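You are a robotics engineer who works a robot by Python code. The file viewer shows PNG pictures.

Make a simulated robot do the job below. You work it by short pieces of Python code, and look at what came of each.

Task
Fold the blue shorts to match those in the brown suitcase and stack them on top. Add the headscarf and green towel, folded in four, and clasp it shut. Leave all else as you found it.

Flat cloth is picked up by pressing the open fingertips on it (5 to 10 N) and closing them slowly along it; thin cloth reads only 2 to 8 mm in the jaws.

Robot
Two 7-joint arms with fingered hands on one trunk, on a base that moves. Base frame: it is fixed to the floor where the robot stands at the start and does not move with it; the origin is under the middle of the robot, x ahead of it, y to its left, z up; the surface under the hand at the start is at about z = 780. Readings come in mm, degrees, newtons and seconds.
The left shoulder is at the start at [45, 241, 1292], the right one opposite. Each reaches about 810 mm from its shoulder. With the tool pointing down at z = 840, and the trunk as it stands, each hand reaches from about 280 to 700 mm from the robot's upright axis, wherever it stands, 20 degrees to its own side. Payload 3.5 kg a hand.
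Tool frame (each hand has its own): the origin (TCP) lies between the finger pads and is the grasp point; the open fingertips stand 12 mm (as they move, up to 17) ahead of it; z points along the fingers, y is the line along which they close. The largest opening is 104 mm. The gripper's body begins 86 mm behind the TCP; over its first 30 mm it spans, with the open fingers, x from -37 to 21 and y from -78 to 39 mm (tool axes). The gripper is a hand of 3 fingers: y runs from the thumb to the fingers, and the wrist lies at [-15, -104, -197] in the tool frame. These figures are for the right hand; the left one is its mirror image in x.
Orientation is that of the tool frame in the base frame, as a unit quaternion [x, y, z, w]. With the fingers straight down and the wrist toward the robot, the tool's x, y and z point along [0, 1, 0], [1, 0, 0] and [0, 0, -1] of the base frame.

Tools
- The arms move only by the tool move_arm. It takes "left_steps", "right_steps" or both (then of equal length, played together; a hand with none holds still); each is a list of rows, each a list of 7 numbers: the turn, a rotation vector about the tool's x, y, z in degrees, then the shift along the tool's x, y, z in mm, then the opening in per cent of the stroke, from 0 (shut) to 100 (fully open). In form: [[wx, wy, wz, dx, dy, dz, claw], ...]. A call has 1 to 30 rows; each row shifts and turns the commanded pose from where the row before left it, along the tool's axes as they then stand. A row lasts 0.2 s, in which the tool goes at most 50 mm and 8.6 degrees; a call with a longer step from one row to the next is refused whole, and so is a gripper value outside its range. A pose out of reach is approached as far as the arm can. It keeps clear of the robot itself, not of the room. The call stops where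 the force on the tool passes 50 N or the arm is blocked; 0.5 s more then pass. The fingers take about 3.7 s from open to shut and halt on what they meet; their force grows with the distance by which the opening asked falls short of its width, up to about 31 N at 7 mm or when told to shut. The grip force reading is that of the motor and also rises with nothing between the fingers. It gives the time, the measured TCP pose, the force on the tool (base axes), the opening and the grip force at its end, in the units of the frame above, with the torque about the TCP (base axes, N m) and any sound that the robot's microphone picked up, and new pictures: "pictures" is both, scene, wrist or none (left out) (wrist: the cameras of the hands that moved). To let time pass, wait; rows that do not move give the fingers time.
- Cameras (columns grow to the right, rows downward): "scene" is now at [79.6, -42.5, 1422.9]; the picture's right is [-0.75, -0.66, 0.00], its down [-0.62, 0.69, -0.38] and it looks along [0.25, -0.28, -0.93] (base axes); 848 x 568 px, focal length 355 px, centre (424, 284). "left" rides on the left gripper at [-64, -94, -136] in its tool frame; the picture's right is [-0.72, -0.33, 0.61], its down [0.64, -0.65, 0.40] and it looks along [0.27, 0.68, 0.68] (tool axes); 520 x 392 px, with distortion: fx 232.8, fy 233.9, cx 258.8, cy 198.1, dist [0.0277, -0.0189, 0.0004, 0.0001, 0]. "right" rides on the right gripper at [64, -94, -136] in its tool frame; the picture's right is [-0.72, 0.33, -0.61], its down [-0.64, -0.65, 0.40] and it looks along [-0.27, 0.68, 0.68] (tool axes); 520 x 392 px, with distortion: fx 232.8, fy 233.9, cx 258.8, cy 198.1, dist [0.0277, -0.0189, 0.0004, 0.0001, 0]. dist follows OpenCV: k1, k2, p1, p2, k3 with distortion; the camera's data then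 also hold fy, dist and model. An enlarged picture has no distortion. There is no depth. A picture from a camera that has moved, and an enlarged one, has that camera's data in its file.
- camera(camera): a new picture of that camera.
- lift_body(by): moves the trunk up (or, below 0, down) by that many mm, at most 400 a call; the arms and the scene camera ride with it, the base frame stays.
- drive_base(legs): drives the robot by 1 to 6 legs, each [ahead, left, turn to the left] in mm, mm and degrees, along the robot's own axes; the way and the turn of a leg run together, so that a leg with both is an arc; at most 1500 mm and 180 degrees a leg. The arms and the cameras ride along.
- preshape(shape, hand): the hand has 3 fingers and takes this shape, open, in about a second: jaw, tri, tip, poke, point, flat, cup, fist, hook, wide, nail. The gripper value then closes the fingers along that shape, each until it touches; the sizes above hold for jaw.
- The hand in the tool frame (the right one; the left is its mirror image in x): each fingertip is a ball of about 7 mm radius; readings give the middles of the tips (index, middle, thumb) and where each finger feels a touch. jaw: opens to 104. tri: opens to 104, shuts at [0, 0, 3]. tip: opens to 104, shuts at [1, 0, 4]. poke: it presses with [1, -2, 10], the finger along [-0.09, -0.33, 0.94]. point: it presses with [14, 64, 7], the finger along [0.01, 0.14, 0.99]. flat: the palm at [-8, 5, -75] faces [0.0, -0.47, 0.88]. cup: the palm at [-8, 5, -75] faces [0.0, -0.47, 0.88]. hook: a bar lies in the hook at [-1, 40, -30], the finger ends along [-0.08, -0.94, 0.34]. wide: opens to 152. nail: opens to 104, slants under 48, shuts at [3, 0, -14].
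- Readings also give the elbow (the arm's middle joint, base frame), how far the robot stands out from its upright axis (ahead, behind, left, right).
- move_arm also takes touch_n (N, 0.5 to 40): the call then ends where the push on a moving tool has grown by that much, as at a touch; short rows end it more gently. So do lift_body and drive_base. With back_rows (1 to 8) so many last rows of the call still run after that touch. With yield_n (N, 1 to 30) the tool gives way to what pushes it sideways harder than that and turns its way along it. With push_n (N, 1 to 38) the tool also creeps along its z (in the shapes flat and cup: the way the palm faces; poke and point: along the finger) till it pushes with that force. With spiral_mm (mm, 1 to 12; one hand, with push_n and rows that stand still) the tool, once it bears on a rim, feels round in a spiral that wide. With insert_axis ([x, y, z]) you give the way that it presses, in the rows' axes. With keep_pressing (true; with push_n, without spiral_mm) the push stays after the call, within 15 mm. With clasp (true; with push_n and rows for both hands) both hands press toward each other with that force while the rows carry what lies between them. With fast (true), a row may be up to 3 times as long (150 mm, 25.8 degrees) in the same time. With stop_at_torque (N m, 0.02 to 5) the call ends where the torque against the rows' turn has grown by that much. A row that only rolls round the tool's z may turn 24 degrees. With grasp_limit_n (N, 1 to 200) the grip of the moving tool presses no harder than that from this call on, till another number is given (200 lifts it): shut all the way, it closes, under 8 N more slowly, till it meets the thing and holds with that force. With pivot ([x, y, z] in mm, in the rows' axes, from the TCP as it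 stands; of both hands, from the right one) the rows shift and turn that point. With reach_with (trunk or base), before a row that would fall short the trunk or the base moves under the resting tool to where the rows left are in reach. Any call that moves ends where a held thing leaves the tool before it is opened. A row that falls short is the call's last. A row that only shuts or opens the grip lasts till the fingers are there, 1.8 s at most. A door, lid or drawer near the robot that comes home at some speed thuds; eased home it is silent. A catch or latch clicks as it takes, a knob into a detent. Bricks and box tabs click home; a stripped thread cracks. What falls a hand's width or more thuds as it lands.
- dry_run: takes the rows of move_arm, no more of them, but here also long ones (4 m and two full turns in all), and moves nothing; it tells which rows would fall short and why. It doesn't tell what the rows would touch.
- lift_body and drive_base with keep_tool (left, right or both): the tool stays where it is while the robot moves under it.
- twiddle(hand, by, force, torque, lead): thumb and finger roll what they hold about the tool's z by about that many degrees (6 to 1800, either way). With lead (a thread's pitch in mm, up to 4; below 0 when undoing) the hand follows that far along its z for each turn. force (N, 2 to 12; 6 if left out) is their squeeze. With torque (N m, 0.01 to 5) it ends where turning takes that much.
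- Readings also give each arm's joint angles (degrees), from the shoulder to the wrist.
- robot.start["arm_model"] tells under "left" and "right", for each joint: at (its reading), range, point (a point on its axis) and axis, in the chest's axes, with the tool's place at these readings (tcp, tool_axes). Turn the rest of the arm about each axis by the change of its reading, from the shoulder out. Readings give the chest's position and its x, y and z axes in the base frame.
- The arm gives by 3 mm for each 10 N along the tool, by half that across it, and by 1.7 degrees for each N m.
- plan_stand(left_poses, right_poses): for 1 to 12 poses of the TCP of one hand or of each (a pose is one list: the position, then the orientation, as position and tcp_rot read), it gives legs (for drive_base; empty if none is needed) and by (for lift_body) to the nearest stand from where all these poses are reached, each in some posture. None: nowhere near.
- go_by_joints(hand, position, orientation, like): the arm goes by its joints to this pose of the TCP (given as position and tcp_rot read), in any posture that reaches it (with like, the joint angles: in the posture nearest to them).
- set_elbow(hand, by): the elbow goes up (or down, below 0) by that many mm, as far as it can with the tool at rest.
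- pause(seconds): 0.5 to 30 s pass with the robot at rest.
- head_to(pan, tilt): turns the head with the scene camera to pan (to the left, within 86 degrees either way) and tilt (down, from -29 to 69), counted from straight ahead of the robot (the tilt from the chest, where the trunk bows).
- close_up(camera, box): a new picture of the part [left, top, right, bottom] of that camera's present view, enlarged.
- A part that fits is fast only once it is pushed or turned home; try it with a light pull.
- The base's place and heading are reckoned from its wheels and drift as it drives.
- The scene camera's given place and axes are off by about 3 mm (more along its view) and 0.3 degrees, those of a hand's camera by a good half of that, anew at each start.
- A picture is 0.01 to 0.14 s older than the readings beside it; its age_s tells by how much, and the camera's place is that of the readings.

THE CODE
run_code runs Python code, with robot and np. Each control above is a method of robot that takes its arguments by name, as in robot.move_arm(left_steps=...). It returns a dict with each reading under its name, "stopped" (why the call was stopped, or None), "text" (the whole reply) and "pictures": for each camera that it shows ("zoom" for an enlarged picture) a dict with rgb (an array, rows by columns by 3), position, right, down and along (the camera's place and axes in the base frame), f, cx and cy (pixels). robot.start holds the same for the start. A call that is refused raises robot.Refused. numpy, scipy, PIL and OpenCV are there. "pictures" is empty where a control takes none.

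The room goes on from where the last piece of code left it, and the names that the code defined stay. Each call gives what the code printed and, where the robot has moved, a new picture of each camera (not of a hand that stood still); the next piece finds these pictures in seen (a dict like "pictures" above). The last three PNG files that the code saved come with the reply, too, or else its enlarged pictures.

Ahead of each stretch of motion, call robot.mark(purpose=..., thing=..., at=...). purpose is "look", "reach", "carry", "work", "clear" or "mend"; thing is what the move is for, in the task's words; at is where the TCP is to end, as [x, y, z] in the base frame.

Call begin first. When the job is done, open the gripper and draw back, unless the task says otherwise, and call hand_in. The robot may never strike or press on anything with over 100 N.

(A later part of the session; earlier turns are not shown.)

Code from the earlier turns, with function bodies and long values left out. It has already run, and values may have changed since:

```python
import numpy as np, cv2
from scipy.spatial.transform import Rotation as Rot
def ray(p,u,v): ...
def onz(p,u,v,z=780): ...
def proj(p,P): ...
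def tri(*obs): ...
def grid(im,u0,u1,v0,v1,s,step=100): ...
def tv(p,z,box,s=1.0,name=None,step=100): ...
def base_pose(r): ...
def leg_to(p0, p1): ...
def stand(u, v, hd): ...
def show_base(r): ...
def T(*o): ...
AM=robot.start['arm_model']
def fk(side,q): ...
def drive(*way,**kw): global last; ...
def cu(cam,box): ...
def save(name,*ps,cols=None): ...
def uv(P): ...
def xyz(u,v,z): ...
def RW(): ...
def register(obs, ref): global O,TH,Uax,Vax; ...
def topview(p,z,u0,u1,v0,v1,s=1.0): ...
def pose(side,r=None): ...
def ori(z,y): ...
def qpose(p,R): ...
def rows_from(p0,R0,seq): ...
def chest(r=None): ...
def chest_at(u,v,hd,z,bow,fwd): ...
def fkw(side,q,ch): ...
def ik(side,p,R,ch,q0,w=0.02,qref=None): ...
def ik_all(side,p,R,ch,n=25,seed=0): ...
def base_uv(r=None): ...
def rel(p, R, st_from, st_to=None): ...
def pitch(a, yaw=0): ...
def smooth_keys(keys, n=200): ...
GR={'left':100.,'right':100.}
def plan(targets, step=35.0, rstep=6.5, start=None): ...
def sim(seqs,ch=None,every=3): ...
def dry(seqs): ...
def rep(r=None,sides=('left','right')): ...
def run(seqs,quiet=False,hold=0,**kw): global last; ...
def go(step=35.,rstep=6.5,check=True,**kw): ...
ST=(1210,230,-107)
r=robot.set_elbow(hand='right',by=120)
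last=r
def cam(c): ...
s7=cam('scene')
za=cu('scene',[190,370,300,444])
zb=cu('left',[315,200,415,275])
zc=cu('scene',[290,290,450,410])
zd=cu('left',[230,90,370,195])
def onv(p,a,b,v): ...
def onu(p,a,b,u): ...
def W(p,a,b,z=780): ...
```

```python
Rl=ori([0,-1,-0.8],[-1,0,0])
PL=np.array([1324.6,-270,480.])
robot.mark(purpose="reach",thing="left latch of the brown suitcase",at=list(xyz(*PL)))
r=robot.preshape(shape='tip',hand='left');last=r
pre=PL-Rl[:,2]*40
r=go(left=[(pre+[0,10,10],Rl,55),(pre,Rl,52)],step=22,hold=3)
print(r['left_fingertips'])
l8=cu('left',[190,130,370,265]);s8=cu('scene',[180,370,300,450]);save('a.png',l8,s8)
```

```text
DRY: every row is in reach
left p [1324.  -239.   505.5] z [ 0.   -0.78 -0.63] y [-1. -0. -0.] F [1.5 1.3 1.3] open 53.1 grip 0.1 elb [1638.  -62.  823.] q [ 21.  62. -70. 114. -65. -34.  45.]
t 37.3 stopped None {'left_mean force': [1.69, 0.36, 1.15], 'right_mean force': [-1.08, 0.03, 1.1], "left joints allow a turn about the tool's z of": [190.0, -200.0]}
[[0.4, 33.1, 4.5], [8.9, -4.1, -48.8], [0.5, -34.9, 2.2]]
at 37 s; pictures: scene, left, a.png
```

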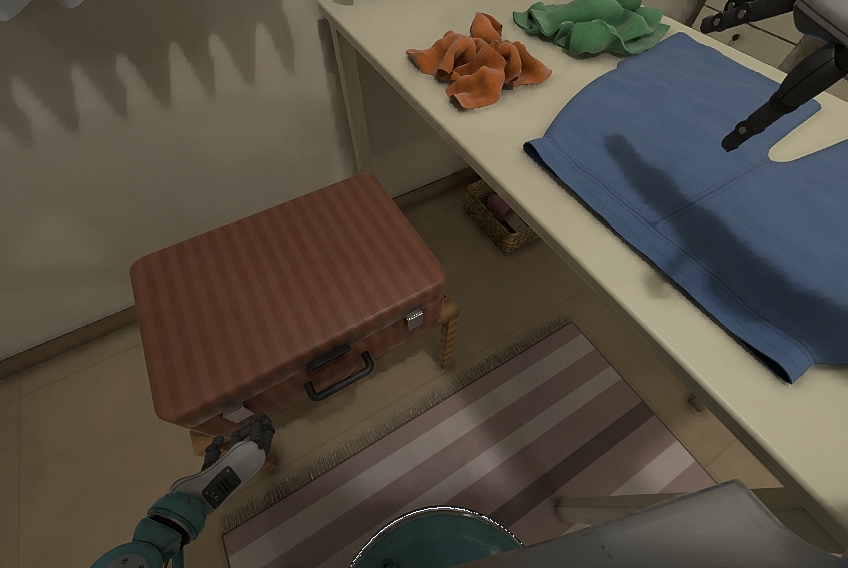

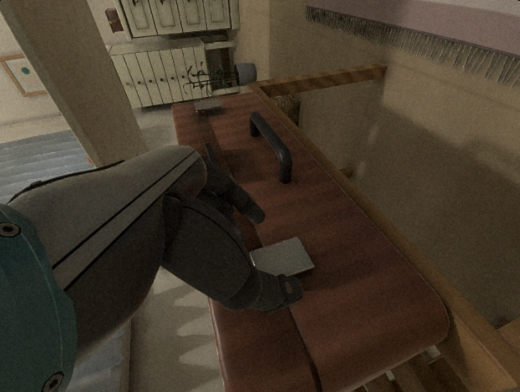

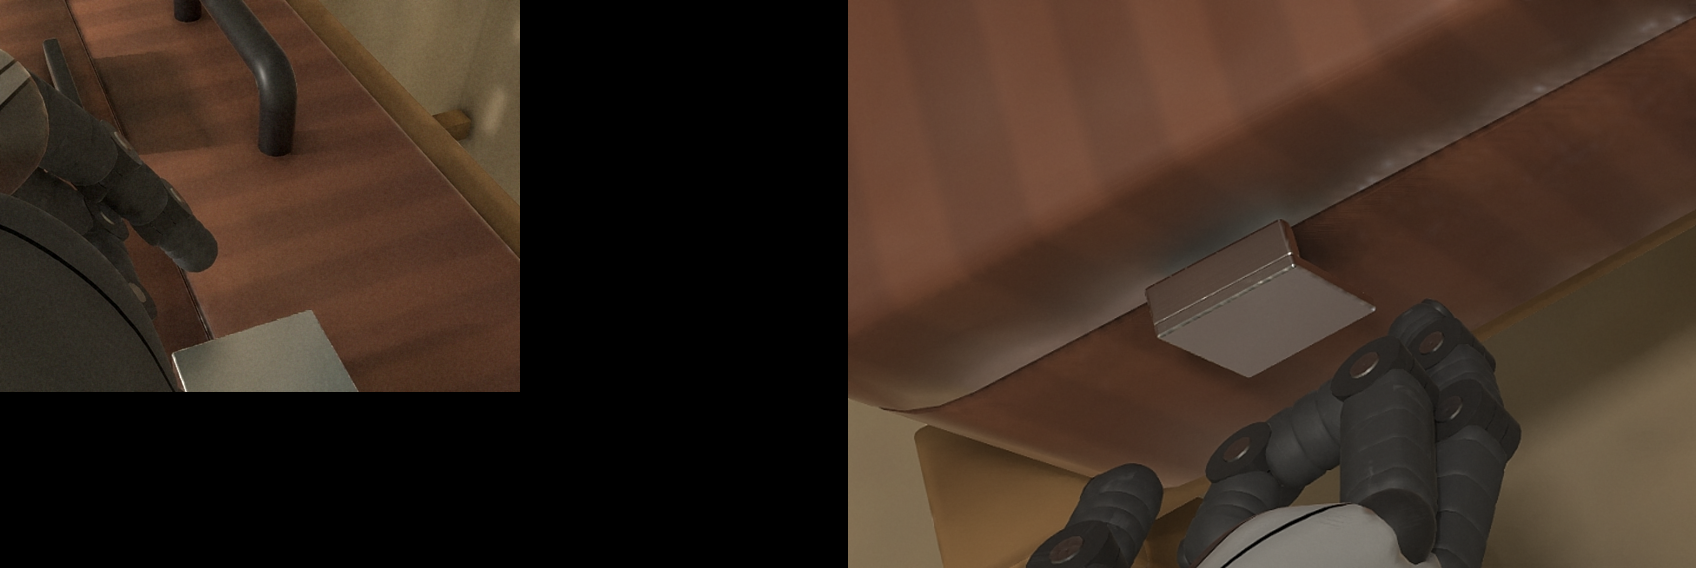

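```python
def mark_pts(p,pts,col=(255,0,0),im=None):
    im=p['rgb'].copy() if im is None else im
    q,_=proj(p,[xyz(*a) for a in pts])
    for a in q: cv2.circle(im,(int(round(a[0])),int(round(a[1]))),3,col,1)
    return im
print('br',T((l8,312,311),(zb,1134-848,128)),T((l8,312,311),(s8,1375-848,309)),'tr',T((l8,173,354),(zb,955-848,187)),T((l8,173,354),(s8,1293-848,267)))
Rl=ori([0,-1,-0.47],[-1,0,0])
def tips(side,r=None):
    r=r or last;p,R=pose(side,r);return np.array([p+R@np.array(f) for f in r[side+'_fingertips']])
PL=np.array([1325.5,-270,479.5])-Rl[:,2]*3.4
seqs=plan({'left':[(PL-Rl[:,2]*18,Rl,52),(PL,Rl,52)]},step=10,rstep=5)
if dry(seqs):
    r=run(seqs,touch_n=4);print(tips('left'))
    l8=cu('left',[200,180,350,320]);s8=cu('scene',[190,380,280,440]);save('a.png',l8,s8)
```

```text
br (array([1307.2, -269. ,  469.6]), [0.4, 0.4]) (array([1309.6, -267.8,  471. ]), [1.2, 1.2]) tr (array([1306.9, -269.5,  515.5]), [0.1, 0.1]) (array([1309.9, -267.8,  516.6]), [1.6, 1.6])
DRY: every row is in reach
left p [1325.3 -267.   480.6] z [-0.   -0.91 -0.42] y [-1.  0.  0.] F [1.6 1.8 1. ] open 53.1 grip 0.1 elb [1612.  -52.  785.] q [ 20.  53. -70.  97. -91. -41.  59.]
t 39.2 stopped None {"left joints allow a turn about the tool's z of": [190.0, -140.0]}
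[[1291.2 -270.4  478.8]
 [1329.5 -226.4  509.1]
 [1360.2 -269.2  480. ]]
at 39 s; pictures: scene, left, a.png
```

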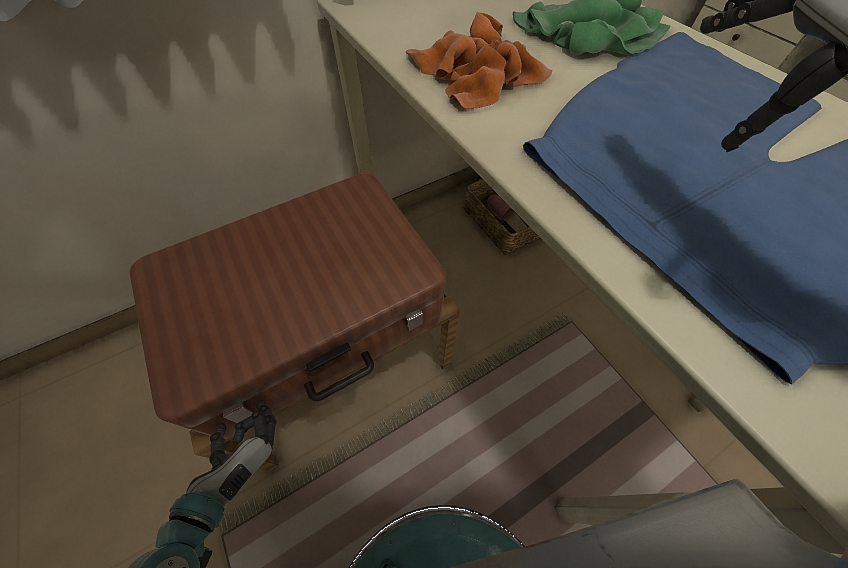

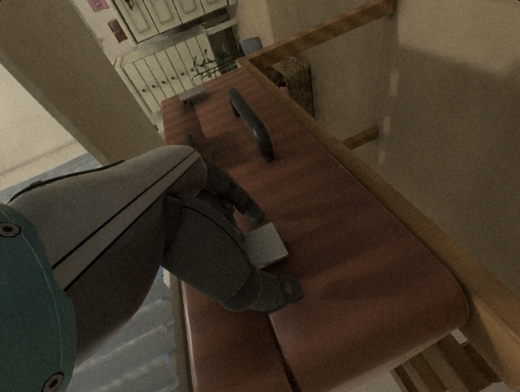

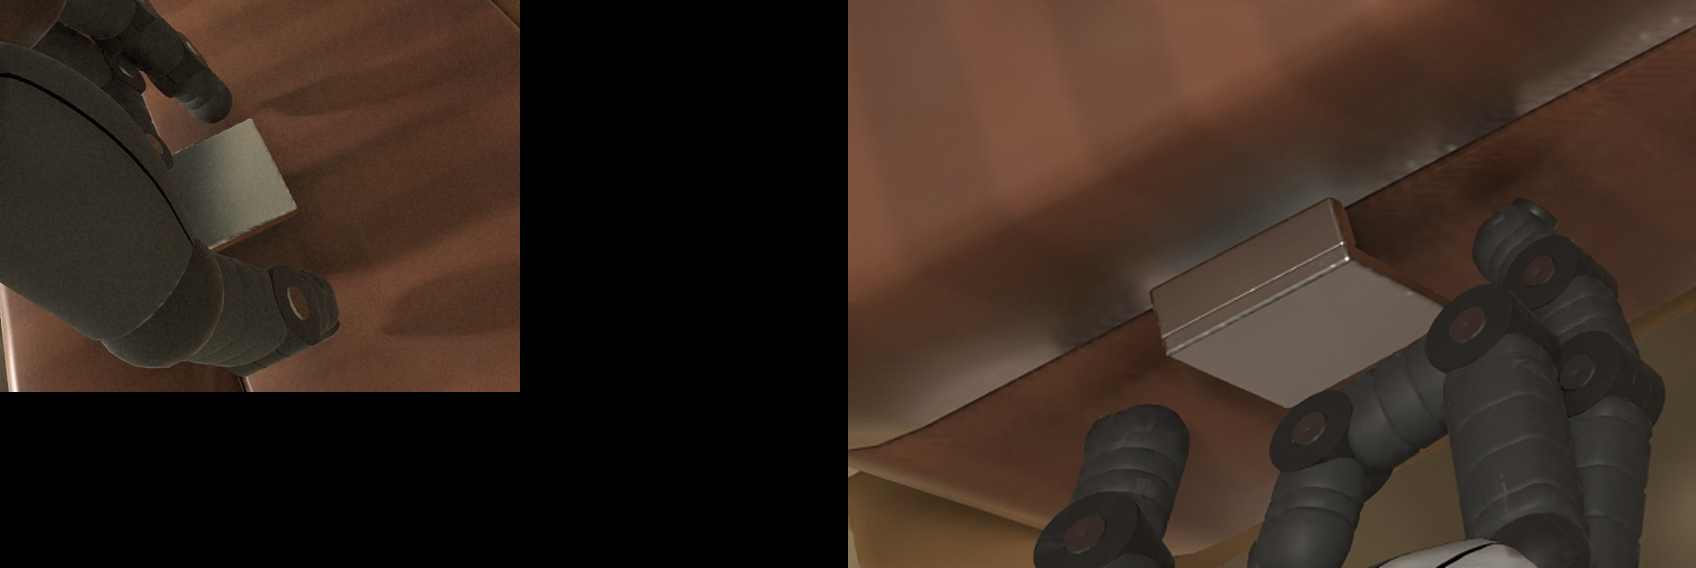

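```python
r=go(left=[(PL+[-1,-1.5,0],Rl,0)],hold=1,check=False,grasp_limit_n=25)
print(tips('left'))
def arc(p0,hinge,a0,a1,n,R,g):
    # swing about an axis along U through hinge (v,z); positive = lower edge outward (+V) and up
    out=[]
    for a in np.linspace(a0,a1,n+1)[1:]:
        M=Rot.from_euler('x',a,degrees=True).as_matrix();h=np.array([p0[0],hinge[0],hinge[1]])
        out.append((h+M@(p0-h),R,g))
    return out
if r['left_opening']>20:
    robot.mark(purpose="work",thing="left latch of the brown suitcase",at=list(xyz(1324,-236,514)))
    tp=tips('left')[[0,2]].mean(0);off=pose('left')[0]-tp
    full=[(p+off,R,g) for p,R,g in arc(tp,(-269.5,514),0,90,15,Rl,0)]
    r=run({'left':full[:5]},touch_n=18);print(tips('left'))
    l8=cu('left',[200,180,350,320]);s8=cu('scene',[190,380,280,440]);save('a.png',l8,s8)
```

```text
left p [1325.4 -268.5  481.3] z [ 0.   -0.9  -0.43] y [-1. -0. -0.] F [1.  1.7 1.1] open 36.5 grip 0.1 elb [1613.  -52.  787.] q [ 20.  54. -70.  98. -90. -40.  58.]
t 40.1 stopped None {'left_touch': [[-0.4, 19.2, 3.5], None, None], "left joints allow a turn about the tool's z of": [190.0, -140.0]}
[[1300.1 -271.5  479.6]
 [1328.7 -230.   510.2]
 [1351.7 -271.4  480.9]]
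left p [1324.8 -251.1  484.5] z [ 0.   -0.9  -0.43] y [-1. -0.  0.] F [1.9 1.3 0.9] open 13.0 grip 0.1 elb [1616.  -45.  788.] q [ 18.  54. -70. 100. -90. -42.  57.]
t 41.7 stopped None {"left joints allow a turn about the tool's z of": [180.0, -140.0]}
[[1314.7 -253.   482.4]
 [1329.6 -210.8  513.6]
 [1332.5 -251.8  484.8]]
at 42 s; pictures: scene, left, a.png
```

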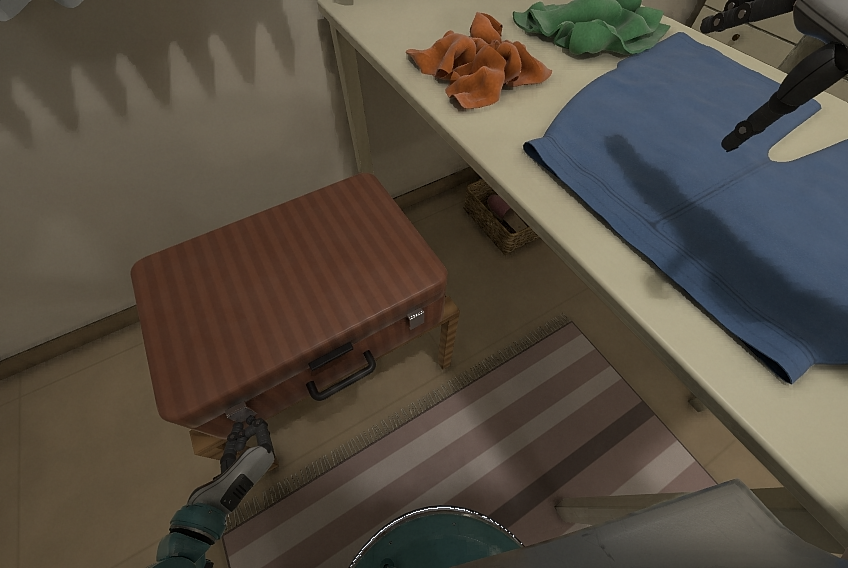

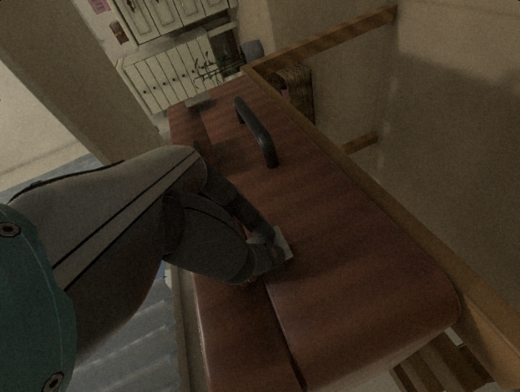

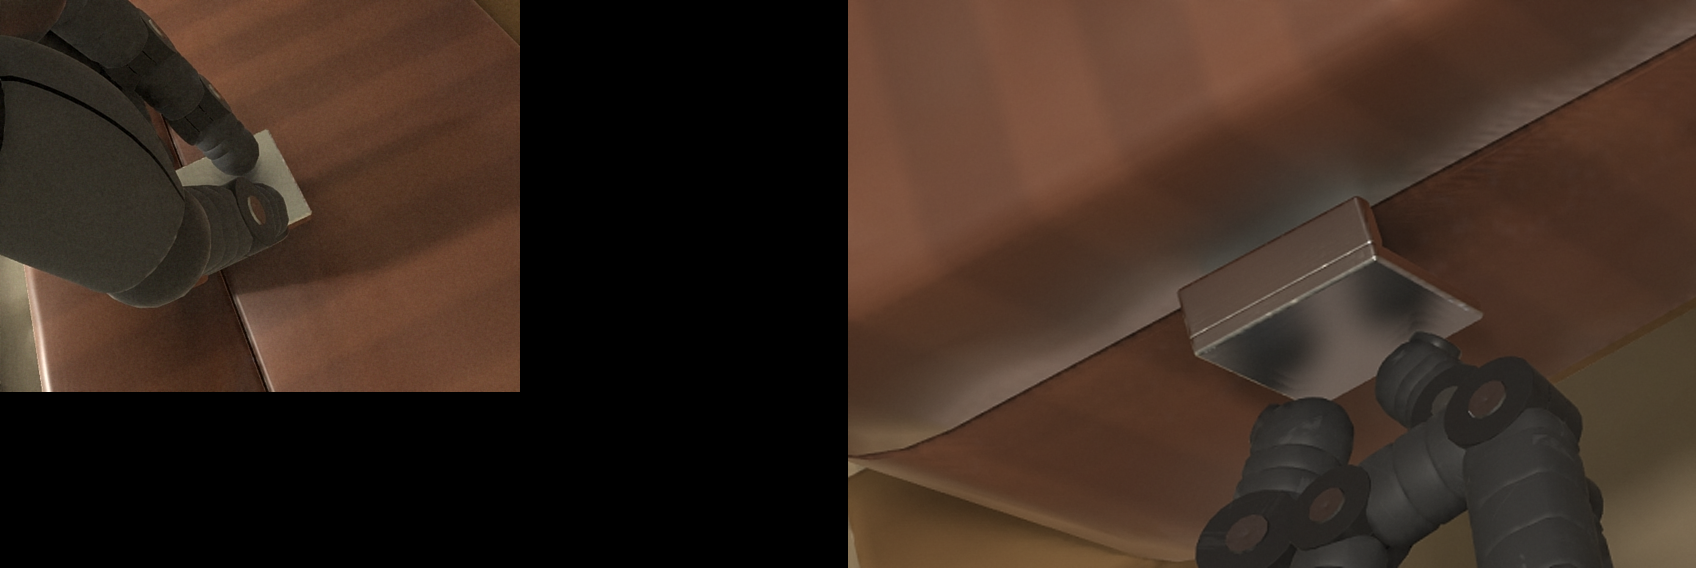

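```python
print('br',T((l8,270,130),(s8,1483-848,315)),'bl',T((l8,311,215),(s8,1300-848,405)),'tl',onv(s8,1196-848,355,-264),'tr',onv(s8,1374-848,258,-264))
zc=cu('scene',[290,290,450,410])
print('R tl',W(zc,604,147,516),'now?');save('a.png',zc)
```

```text
br (array([1305.3, -266. ,  470.2]), [1.2, 1.2]) bl (array([1337.3, -266.2,  471.7]), [2.7, 2.7]) tl [1336.1 -264.   522.6] tr [1304.9 -264.   523.6]
R tl [ 997.7 -267.8  516. ] now?
at 42 s; pictures: a.png
```

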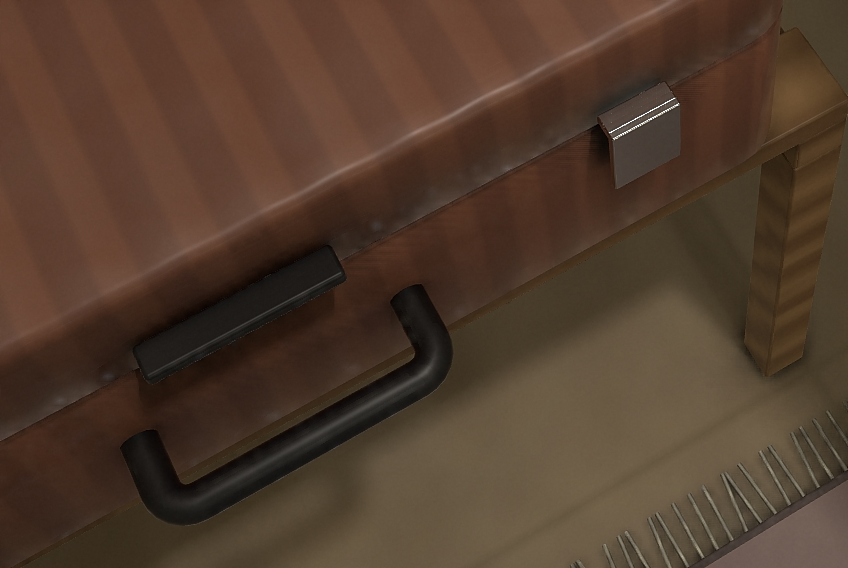

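```python
def grip(side,g,n=1,quiet=False,**kw):
    global last
    sides=(side,) if isinstance(side,str) else side
    r=robot.move_arm(**{s+'_steps':[[0,0,0,0,0,0,g]]*n for s in sides},**kw);last=r
    for s in sides: GR[s]=g
    if not quiet: rep(r,sides)
    return r
robot.mark(purpose="mend",thing="left latch of the brown suitcase",at=list(xyz(1321,-267,481)))
r=grip('left',50,quiet=True)
PL=np.array([1321.3,-270.3,479.])-Rl[:,2]*3.4
r=go(left=[(PL,Rl,50)],step=6,touch_n=4,check=False);print(tips('left'))
r=grip('left',0,n=2,grasp_limit_n=31);print(tips('left'))
l8=cu('left',[200,180,350,320]);s8=cu('scene',[190,380,280,440]);save('a.png',l8,s8)
```

```text
left p [1321.6 -266.5  480.2] z [ 0.   -0.9  -0.43] y [-1. -0.  0.] F [1.4 1.8 1.5] open 51.0 grip 0.0 elb [1610.  -50.  784.] q [ 20.  53. -69.  98. -90. -40.  58.]
t 44.3 stopped None {"left joints allow a turn about the tool's z of": [190.0, -140.0]}
[[1289.2 -270.1  478.7]
 [1325.9 -227.5  507.6]
 [1355.4 -268.3  479.8]]
left p [1322.1 -268.3  480.6] z [ 0.01 -0.91 -0.42] y [-1.   -0.01  0.  ] F [ 3.3 -0.8  2.5] open 24.4 grip 31.2 elb [1610.  -50.  783.] q [ 20.  53. -69.  98. -90. -40.  58.]
t 46.4 stopped None {'left_mean force': [2.0, 0.09, 1.41], 'left_touch': [[-0.6, 21.4, 3.4], None, [0.3, -14.3, 3.7]], 'right_mean force': [-0.67, -0.08, 1.38], "left joints allow a turn about the tool's z of": [190.0, -140.0]}
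[[1300.6 -272.6  478.8]
 [1325.4 -223.1  511.7]
 [1338.2 -269.3  478.9]]
at 46 s; pictures: scene, left, a.png
```

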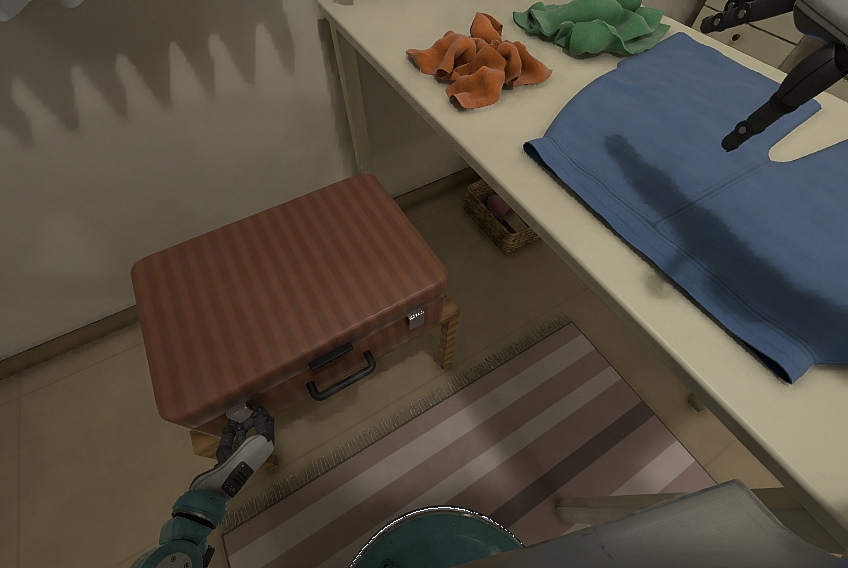

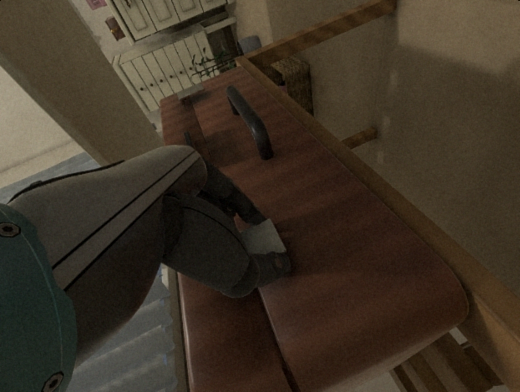

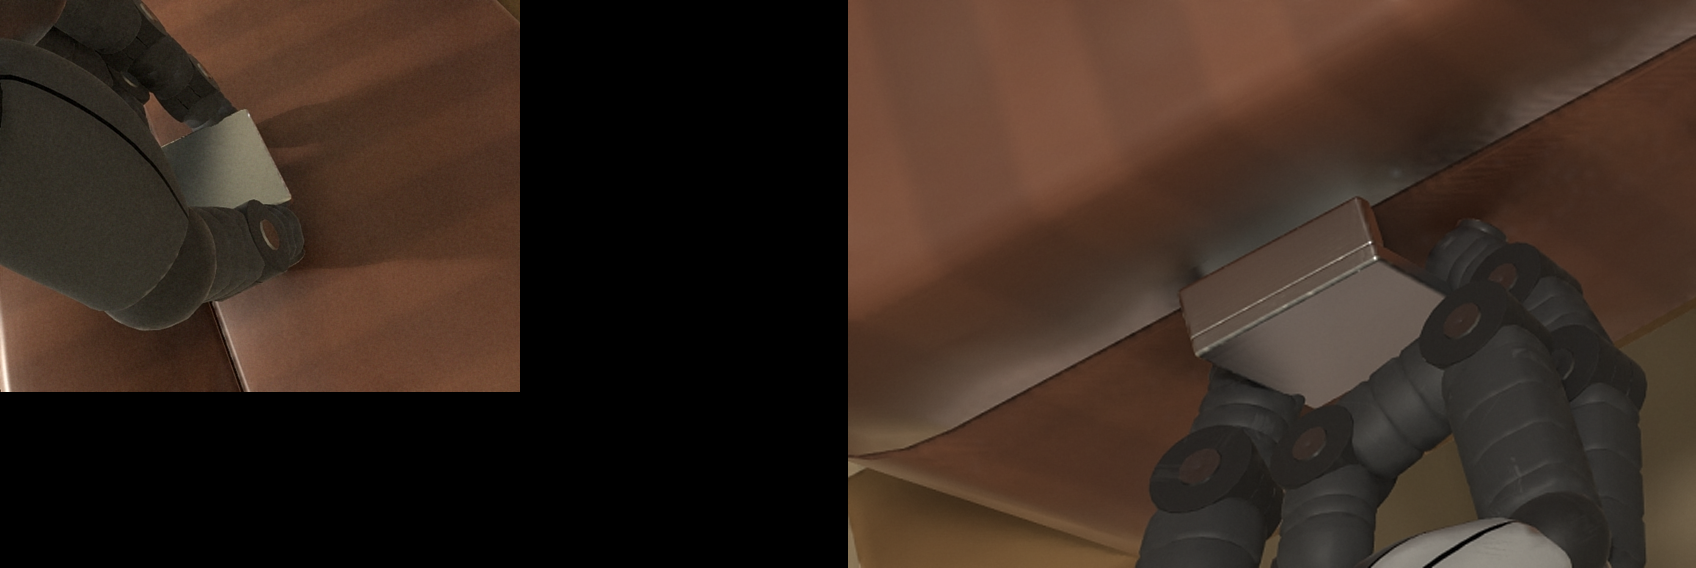

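```python
robot.mark(purpose="work",thing="left latch of the brown suitcase",at=list(xyz(1321,-233,514)))
tp=tips('left')[[0,2]].mean(0);off=pose('left')[0]-tp
full=[(p+off,R,g) for p,R,g in arc(tp,(-268,514),0,90,15,Rl,0)]
r=run({'left':full[:5]},touch_n=20);print(tips('left'))
l8=cu('left',[200,180,350,320]);s8=cu('scene',[190,380,280,440]);save('a.png',l8,s8)
```

```text
left p [1322.  -251.1  482.1] z [ 0.01 -0.9  -0.43] y [-1.   -0.   -0.01] F [ 0.9 -2.7 -2. ] open 24.9 grip 30.9 elb [1613.  -48.  787.] q [ 19.  53. -71.  99. -89. -42.  56.]
t 47.9 stopped None {'left_touch': [[-1.3, 21.2, 2.6], None, [-0.7, -14.3, 4.0]], "left joints allow a turn about the tool's z of": [180.0, -140.0]}
[[1299.2 -254.3  479. ]
 [1324.4 -202.5  515.3]
 [1337.4 -252.2  479.3]]
at 48 s; pictures: scene, left, a.png
```

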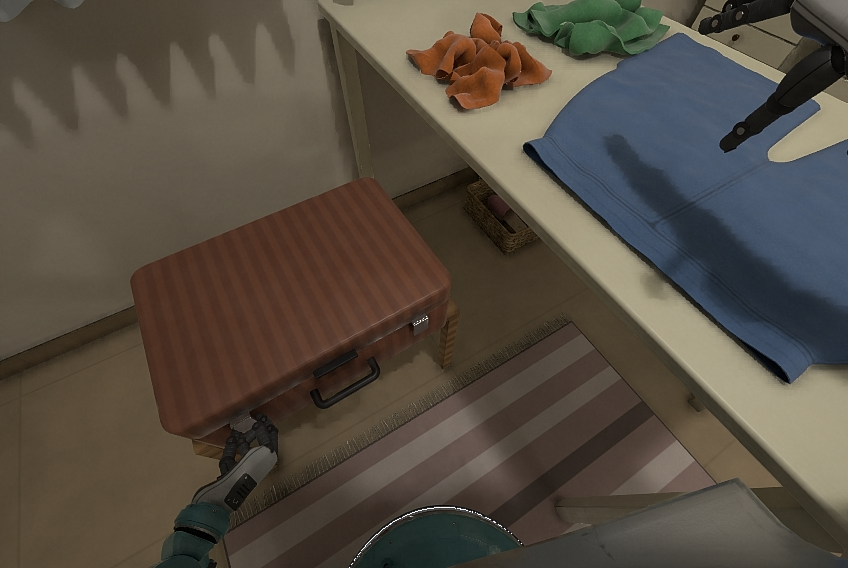

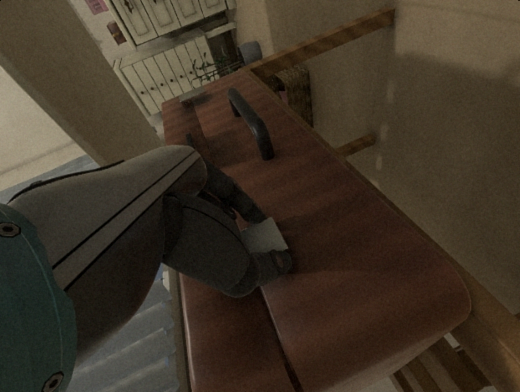

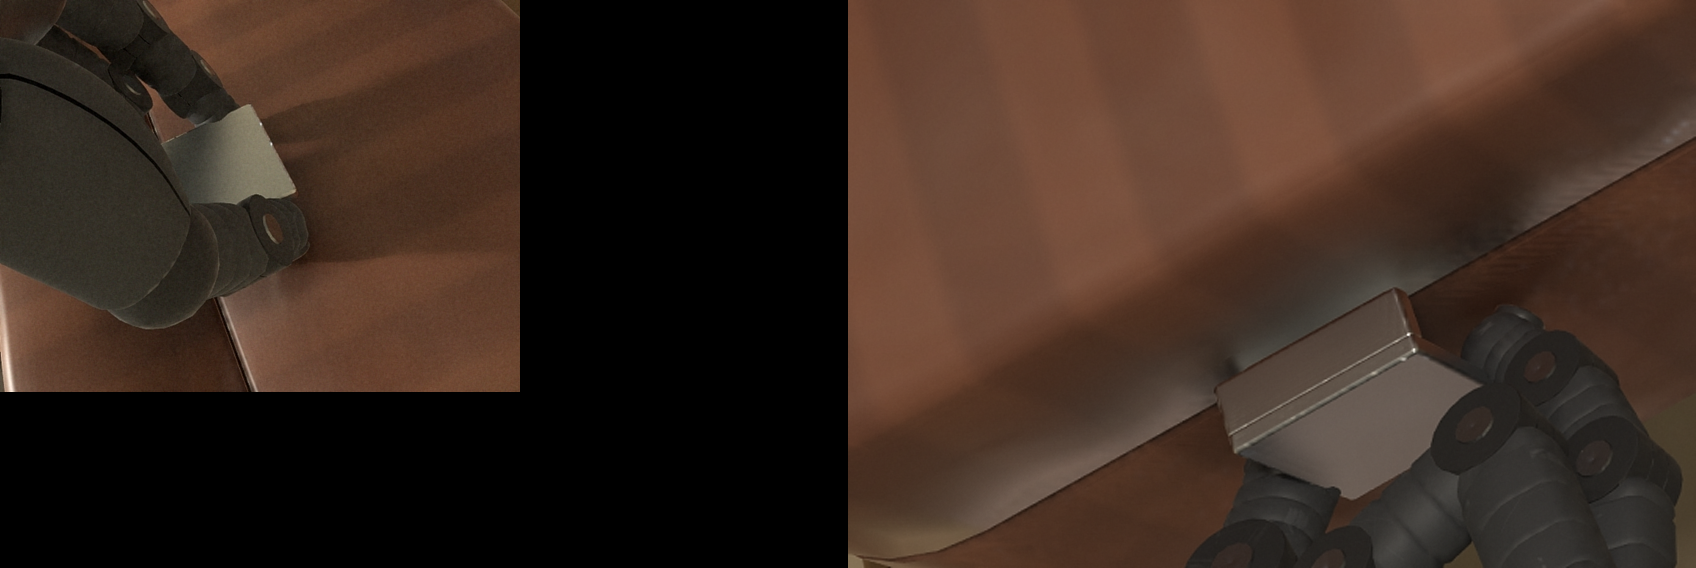

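```python
def seg_box(a,b,lo,hi):
    P=a+np.linspace(0,1,15)[:,None]*(b-a);return np.linalg.norm(np.maximum(np.maximum(lo-P,P-hi),0),axis=1).min()
TAB=(np.array([228,-952,0.]),np.array([843,229,780.]))
def sim(seqs,ch=None,every=3,boxes=None,q0=None):
    ch=ch or chest();boxes=boxes or [TAB];res={}
    for s,seq in seqs.items():
        q=np.array(last[s+'_joint angles']) if q0 is None else np.array(q0[s]);dmin=1e9;emax=0;mm=1e9;rg=np.array(AM[s]['range'])
        for i,(p,R,g) in enumerate(seq):
            q,e=ik(s,p,R,ch,q);pts=fkw(s,q,ch)[2]
            d=min(min(seg_box(pts[a],pts[b],*bx) for a,b in((1,3),(3,5),(5,6))) for bx in boxes)
            dmin=min(dmin,d);emax=max(emax,e);mm=min(mm,np.minimum(q-rg[:,0],rg[:,1]-q).min())
            if every and (i%every==0 or i==len(seq)-1 or e>3): print(s,i,'q',q.round(0),'err',round(e,1),'elbow',pts[3].round(0),'clear',round(d))
        print(s,'min clear',round(dmin),'max err',round(emax,1),'min margin',round(mm),'q end',q.round(0),'elbow',pts[3].round(0));res[s]=q
    return res
Rd=pitch(90,-62)
seqs=plan({'right':[([930,-290,900],pitch(70,-80),100),([1170,-360,720],Rd,100),([1200,-365,620],Rd,100)]})
sim(seqs);dry(seqs)
```

```text
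right 0 q [-48.  75.  81. 143.  47. -47.  51.] err 0.0 elbow [663. 287. 966.] clear 193
right 3 q [-51.  94.  84. 143.  47. -54.  60.] err 0.0 elbow [ 636.  197. 1001.] clear 212
right 6 q [-52. 115.  84. 136.  50. -57.  65.] err 0.0 elbow [ 644.   92. 1032.] clear 220
right 9 q [-55. 134.  83. 127.  52. -57.  67.] err 0.0 elbow [ 682.    2. 1042.] clear 223
right 12 q [-65. 146.  85. 118.  50. -56.  63.] err 16.6 elbow [ 721.  -55. 1006.] clear 215
right 13 q [-65. 146.  81. 117.  49. -49.  63.] err 40.4 elbow [ 721.  -55. 1004.] clear 204
right 14 q [-65. 146.  78. 117.  49. -44.  63.] err 65.7 elbow [ 721.  -55. 1002.] clear 193
right 15 q [-65. 146.  75. 116.  48. -39.  62.] err 92.4 elbow [ 721.  -54. 1001.] clear 183
right 16 q [-65. 146.  73. 116.  48. -35.  62.] err 120.3 elbow [ 721.  -54. 1000.] clear 174
right 17 q [-65. 146.  71. 116.  46. -31.  63.] err 147.4 elbow [720. -54. 999.] clear 165
right 18 q [-65. 146.  67. 116.  41. -28.  67.] err 164.4 elbow [720. -54. 997.] clear 150
right 19 q [-65. 146.  64. 116.  36. -26.  72.] err 183.2 elbow [719. -53. 995.] clear 136
right 20 q [-65. 146.  61. 116.  30. -24.  77.] err 203.5 elbow [719. -53. 994.] clear 123
right min clear 123 max err 203.5 min margin 1 q end [-65. 146.  61. 116.  30. -24.  77.] elbow [719. -53. 994.]
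DRY: every row is in reach
at 51 s; pictures: scene
```

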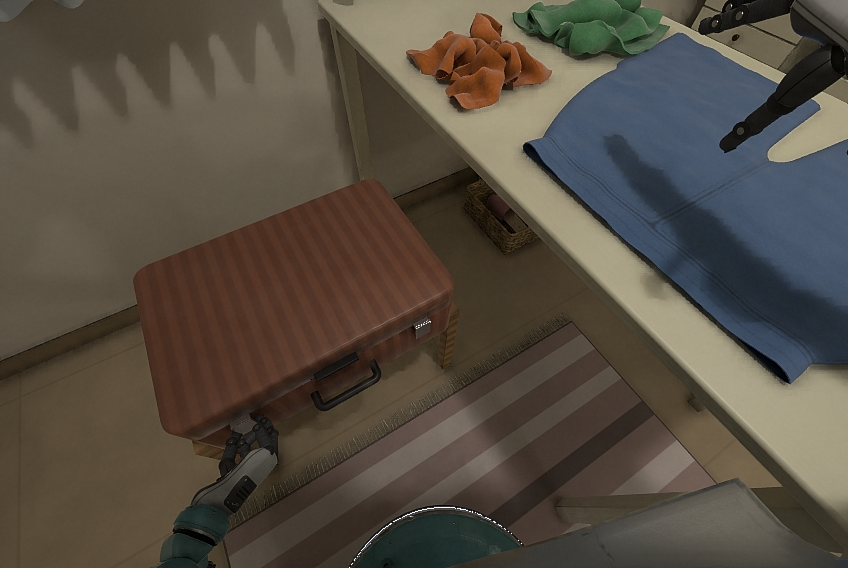

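```python
def jsim(side,q0,q1,ch=None,boxes=None):
    ch=ch or chest();boxes=boxes or [TAB];dm=1e9;zt=1e9
    for t in np.linspace(0,1,21):
        q=np.array(q0)*(1-t)+np.array(q1)*t;p,R,pts=fkw(side,q,ch)
        dm=min(dm,min(min(seg_box(pts[a],pts[b],*bx) for a,b in((1,3),(3,5),(5,6))) for bx in boxes));zt=min(zt,p[2])
    return round(dm),round(zt)
ch=chest();q0=last['right_joint angles']
Pm,Rm=np.array([1000,-370,900.]),pitch(75,-75)
for ref in ([60,70,-60,110,50,-60,50],[80,60,-80,110,50,-60,50],[100,55,-100,110,50,-60,60],[110,60,-110,110,50,-60,60]):
    q,e=ik('right',Pm,Rm,ch,ref);print(q.round(0),round(e,1),fkw('right',q,ch)[2][3].round(0),jsim('right',q0,q))
    s2_=plan({'right':[([1170,-360,720],Rd,100),([1200,-365,590],Rd,100)]},start={'right':(Pm,Rm)})
    sim(s2_,every=0,q0={'right':q})
```

```text
[ 99.  28. -61. 107.  52. -76.  40.] 0.0 [745. -73. 945.] (13, 822)
right min clear 92 max err 0.0 min margin 16 q end [ 78.  -7. -85.  64.  37. -52.  35.] elbow [ 927. -101.  831.]
[107.  31. -71. 107.  56. -69.  45.] 0.0 [733. -66. 980.] (23, 836)
right min clear 106 max err 0.0 min margin 16 q end [ 83.  -7. -93.  64.  42. -48.  40.] elbow [ 923. -112.  851.]
[119.  33. -86. 107.  61. -60.  52.] 0.0 [ 727.  -57. 1029.] (32, 852)
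right min clear 128 max err 0.0 min margin 15 q end [  90.   -8. -104.   64.   48.  -43.   48.] elbow [ 924. -125.  880.]
[125.  33. -93. 107.  62. -55.  55.] 0.0 [ 728.  -52. 1052.] (35, 859)
right min clear 141 max err 0.0 min margin 14 q end [  94.   -9. -109.   64.   51.  -40.   51.] elbow [ 927. -130.  893.]
at 51 s; pictures: none, as the robot has not moved
```

```python
ch=chest();q0=last['right_joint angles'];rep(last)
for Pm,Rm in ((np.array([800,-250,930.]),pitch(60,-90)),(np.array([860,-300,930.]),pitch(65,-85)),(np.array([860,-250,930.]),pitch(65,-70))):
  for ref in ([90,70,-60,130,50,-50,50],[110,70,-80,130,50,-50,60],[130,70,-100,130,50,-50,60]):
    q,e=ik('right',Pm,Rm,ch,ref);print(Pm,q.round(0),round(e,1),fkw('right',q,ch)[2][3].round(0),jsim('right',q0,q))
    s2_=plan({'right':[([1020,-350,860],pitch(80,-68),100),([1170,-360,720],Rd,100),([1200,-365,590],Rd,100)]},start={'right':(Pm,Rm)})
    sim(s2_,every=0,q0={'right':q})
```

```text
left p [1322.  -251.1  482.1] z [ 0.01 -0.9  -0.43] y [-1.   -0.   -0.01] F [ 0.9 -2.7 -2. ] open 24.9 grip 30.9 elb [1613.  -48.  787.] q [ 19.  53. -71.  99. -89. -42.  56.]
right p [ 677.  -153.3  920. ] z [-0.17 -0.55 -0.82] y [-0.24 -0.78  0.58] F [-0.2 -0.5  0.4] open 103.8 grip 0.0 elb [677. 311. 956.] q [-48.  70.  82. 141.  48. -44.  48.]
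t 47.9 stopped None {'left_touch': [[-1.3, 21.2, 2.6], None, [-0.7, -14.3, 4.0]], "left joints allow a turn about the tool's z of": [180.0, -140.0]}
[ 800. -250.  930.] [ 93.  79. -57. 136.  52. -53.  51.] 0.0 [634. 164. 979.] (131, 912)
right min clear 101 max err 0.0 min margin 10 q end [ 82.  -7. -90.  64.  40. -50.  38.] elbow [ 924. -109.  845.]
[ 800. -250.  930.] [113.  81. -78. 136.  51. -50.  54.] 0.0 [634. 169. 997.] (131, 913)
right min clear 123 max err 0.0 min margin 10 q end [  89.   -8. -101.   64.   47.  -44.   46.] elbow [ 923. -122.  873.]
[ 800. -250.  930.] [132.  81. -99. 136.  51. -48.  57.] 0.0 [ 635.  172. 1012.] (129, 913)
right min clear 151 max err 0.0 min margin 10 q end [  96.  -10. -113.   64.   53.  -38.   54.] elbow [ 930. -133.  903.]
[ 860. -300.  930.] [100.  60. -60. 127.  54. -64.  48.] 0.0 [648.  67. 970.] (89, 895)
right min clear 102 max err 0.0 min margin 16 q end [ 82.  -7. -91.  64.  40. -49.  39.] elbow [ 924. -109.  846.]
[ 860. -300.  930.] [116.  63. -80. 127.  55. -57.  54.] 0.0 [ 645.   79. 1008.] (97, 900)
right min clear 124 max err 0.0 min margin 15 q end [  89.   -8. -102.   64.   47.  -44.   46.] elbow [ 923. -123.  875.]
[ 860. -300.  930.] [132.  63. -98. 127.  55. -51.  59.] 0.0 [ 647.   87. 1043.] (98, 903)
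right min clear 151 max err 0.0 min margin 13 q end [  96.  -10. -113.   64.   53.  -38.   54.] elbow [ 930. -133.  904.]
[ 860. -250.  930.] [ 96.  73. -56. 130.  75. -50.  26.] 0.0 [635. 131. 975.] (118, 908)
right min clear 101 max err 0.0 min margin 16 q end [ 82.  -7. -90.  64.  40. -49.  39.] elbow [ 924. -109.  845.]
[ 860. -250.  930.] [114.  75. -77. 130.  76. -44.  28.] 0.0 [ 634.  139. 1001.] (121, 909)
right min clear 123 max err 0.0 min margin 15 q end [  89.   -8. -101.   64.   46.  -44.   46.] elbow [ 923. -122.  873.]
[ 860. -250.  930.] [132.  75. -97. 130.  77. -39.  30.] 0.0 [ 636.  145. 1024.] (120, 910)
right min clear 149 max err 0.0 min margin 13 q end [  96.  -10. -112.   64.   52.  -38.   53.] elbow [ 929. -132.  902.]
at 51 s; pictures: none, as the robot has not moved
```

```python
def gbj(side,p,R,like=None):
    global last
    P=qpose(p,R);kw={} if like is None else {'like':[float(a) for a in like]}
    r=robot.go_by_joints(hand=side,position=P[:3],orientation=P[3:],**kw);last=r;rep(r,(side,));return r
robot.mark(purpose="reach",thing="lid of the brown suitcase, to steady it",at=list(xyz(1200,-365,590)))
r=gbj('right',[800,-250,930],pitch(60,-90),[120,81,-86,136,51,-49,55])
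pl_=pose('left')[0]
seqs=plan({'right':[([1020,-350,860],pitch(80,-68),100),([1170,-360,720],Rd,100),([1200,-365,625],Rd,100)],
           'left':[(pl_+[1,-7,-0.5],Rl,0),(pl_+[2,-14,-1],Rl,0),(pl_+[3,-18,-1.5],Rl,0)]})
res=sim({'right':seqs['right']},every=0)
if last['right_joint angles'][0]>90 and dry(seqs):
    r=run(seqs)
```

```text
right p [ 799.9 -249.8  929.8] z [ 0.   -0.5  -0.87] y [-0.   -0.87  0.5 ] F [-0.9 -0.8  0.2] open 103.8 grip 0.0 elb [633. 169. 997.] q [116.  81. -81. 136.  52. -50.  54.]
t 56.6 stopped None {'left_touch': [[0.9, 19.4, 4.3], None, [1.4, -14.9, 3.1]]}
right min clear 135 max err 0.0 min margin 10 q end [  94.   -6. -101.   70.   50.  -48.   48.] elbow [ 912. -131.  896.]
DRY: every row is in reach
right p [1199.6 -366.3  624.7] z [-0.01 -0.   -1.  ] y [ 0.47 -0.88 -0.  ] F [-0.  -0.7  0.3] open 103.8 grip 0.0 elb [ 912. -124.  876.] q [ 90.  -6. -94.  70.  46. -51.  44.]
left p [1322.6 -258.7  480.5] z [-0.02 -0.9  -0.43] y [-1.    0.02  0.01] F [ 0.6 13.3 -1.6] open 25.2 grip 31.2 elb [1613.  -53.  786.] q [ 20.  54. -71.  98. -91. -41.  59.]
t 60.7 stopped None {'left_touch': [[1.6, 19.9, 4.4], None, [1.4, -15.1, 1.3]], "left joints allow a turn about the tool's z of": [190.0, -140.0], "right joints allow a turn about the tool's z of": [50.0, -60.0]}
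at 61 s; pictures: scene, right, left
```

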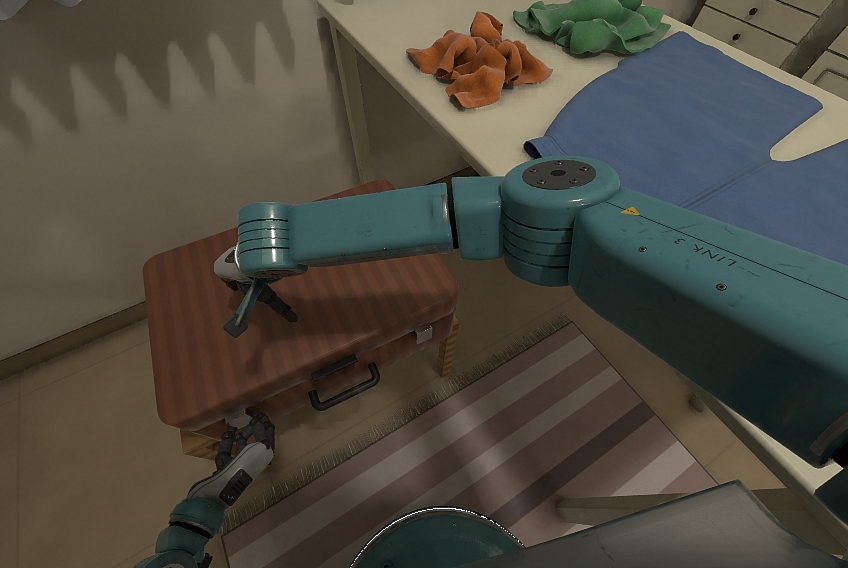

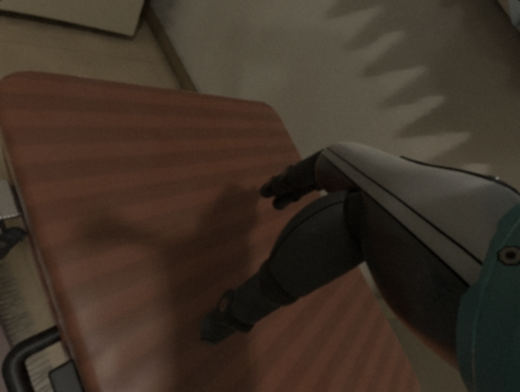

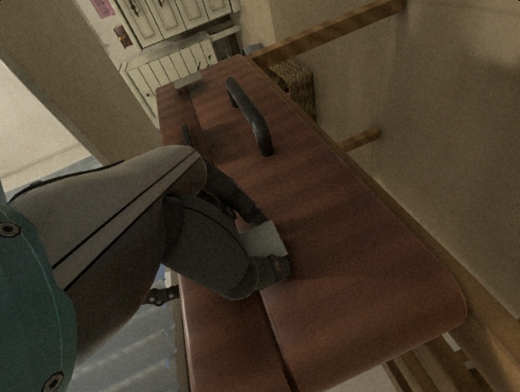

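```python
s9=seen['scene']
print('then',[W(s7,*a,565).round(0) for a in[(130,267),(368,173),(447,277),(160,418)]])
print('now ',[W(s9,*a,565).round(0) for a in[(143,262),(386,180),(458,288),(165,424)]])
robot.mark(purpose="work",thing="lid of the brown suitcase, to steady it",at=list(xyz(1200,-365,582)))
r=go(right=[([1200,-365,560],Rd,100)],step=6,touch_n=4,check=False)
if r['stopped']:
    r=robot.move_arm(right_steps=[[0,0,0,0,0,0,100]]*10,push_n=28,keep_pressing=True);last=r;rep(r)
    print(tips('right'),tips('left'))
    l8=cu('left',[200,180,350,320]);s8=cu('scene',[190,380,280,440]);save('a.png',l8,s8)
```

```text
then [array([1410., -618.,  565.]), array([ 902., -623.,  565.]), array([ 900., -289.,  565.]), array([1408., -296.,  565.])]
now  [array([1385., -617.,  565.]), array([ 877., -580.,  565.]), array([ 896., -258.,  565.]), array([1402., -283.,  565.])]
right p [1199.2 -366.5  572.3] z [ 0. -0. -1.] y [ 0.47 -0.88  0.  ] F [ 0.3 -0.8  1. ] open 103.8 grip 0.0 elb [ 929. -108.  840.] q [ 82.  -8. -92.  61.  40. -47.  39.]
t 64.2 stopped stopped in row 11 (right hand): the force on the tool changed by as much as was asked; the commanded pose now lies on the row's line, as far along as the tool got {'left_touch': [[-1.4, 18.8, 4.6], None, [-0.8, -15.1, 1.1]], 'right_touch': [None, [-8.1, 61.8, 12.5], None], "right joints allow a turn about the tool's z of": [50.0, -20.0], 'stopped in row 11 (right hand)': "the force on the tool changed by as much as was asked; the commanded pose now lies on the row's line, as far along as the tool got"}
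left p [1324.7 -266.9  481.7] z [-0.   -0.91 -0.42] y [-1.  0.  0.] F [ 2.4 -0.7 -0.1] open 25.2 grip 30.9 elb [1612.  -54.  785.] q [ 21.  54. -71.  98. -90. -41.  59.]
right p [1203.2 -370.   570.3] z [ 0.01 -0.04 -1.  ] y [ 0.47 -0.88  0.04] F [-3.   1.2 25.2] open 101.8 grip 0.1 elb [ 931. -106.  836.] q [ 80.  -8. -92.  60.  38. -44.  40.]
t 66.8 stopped None {'left_mean force': [1.6, -1.97, -0.39], 'left_touch': [[-1.1, 19.0, 3.8], None, [-1.4, -15.8, 2.5]], 'right_mean force': [-1.89, 2.1, 23.0], 'right_still pressing with': 28, 'right_touch': [None, [-9.2, 62.5, 12.0], [-0.6, -59.7, 7.4]], "right joints allow a turn about the tool's z of": [40.0, -20.0]}
[[1236.2 -417.9  569.4]
 [1220.5 -426.8  569.4]
 [1173.9 -317.7  566.5]] [[1304.8 -268.8  478.5]
 [1326.5 -217.1  514.7]
 [1341.8 -268.4  479.5]]
at 67 s; pictures: scene, right, left, a.png
```

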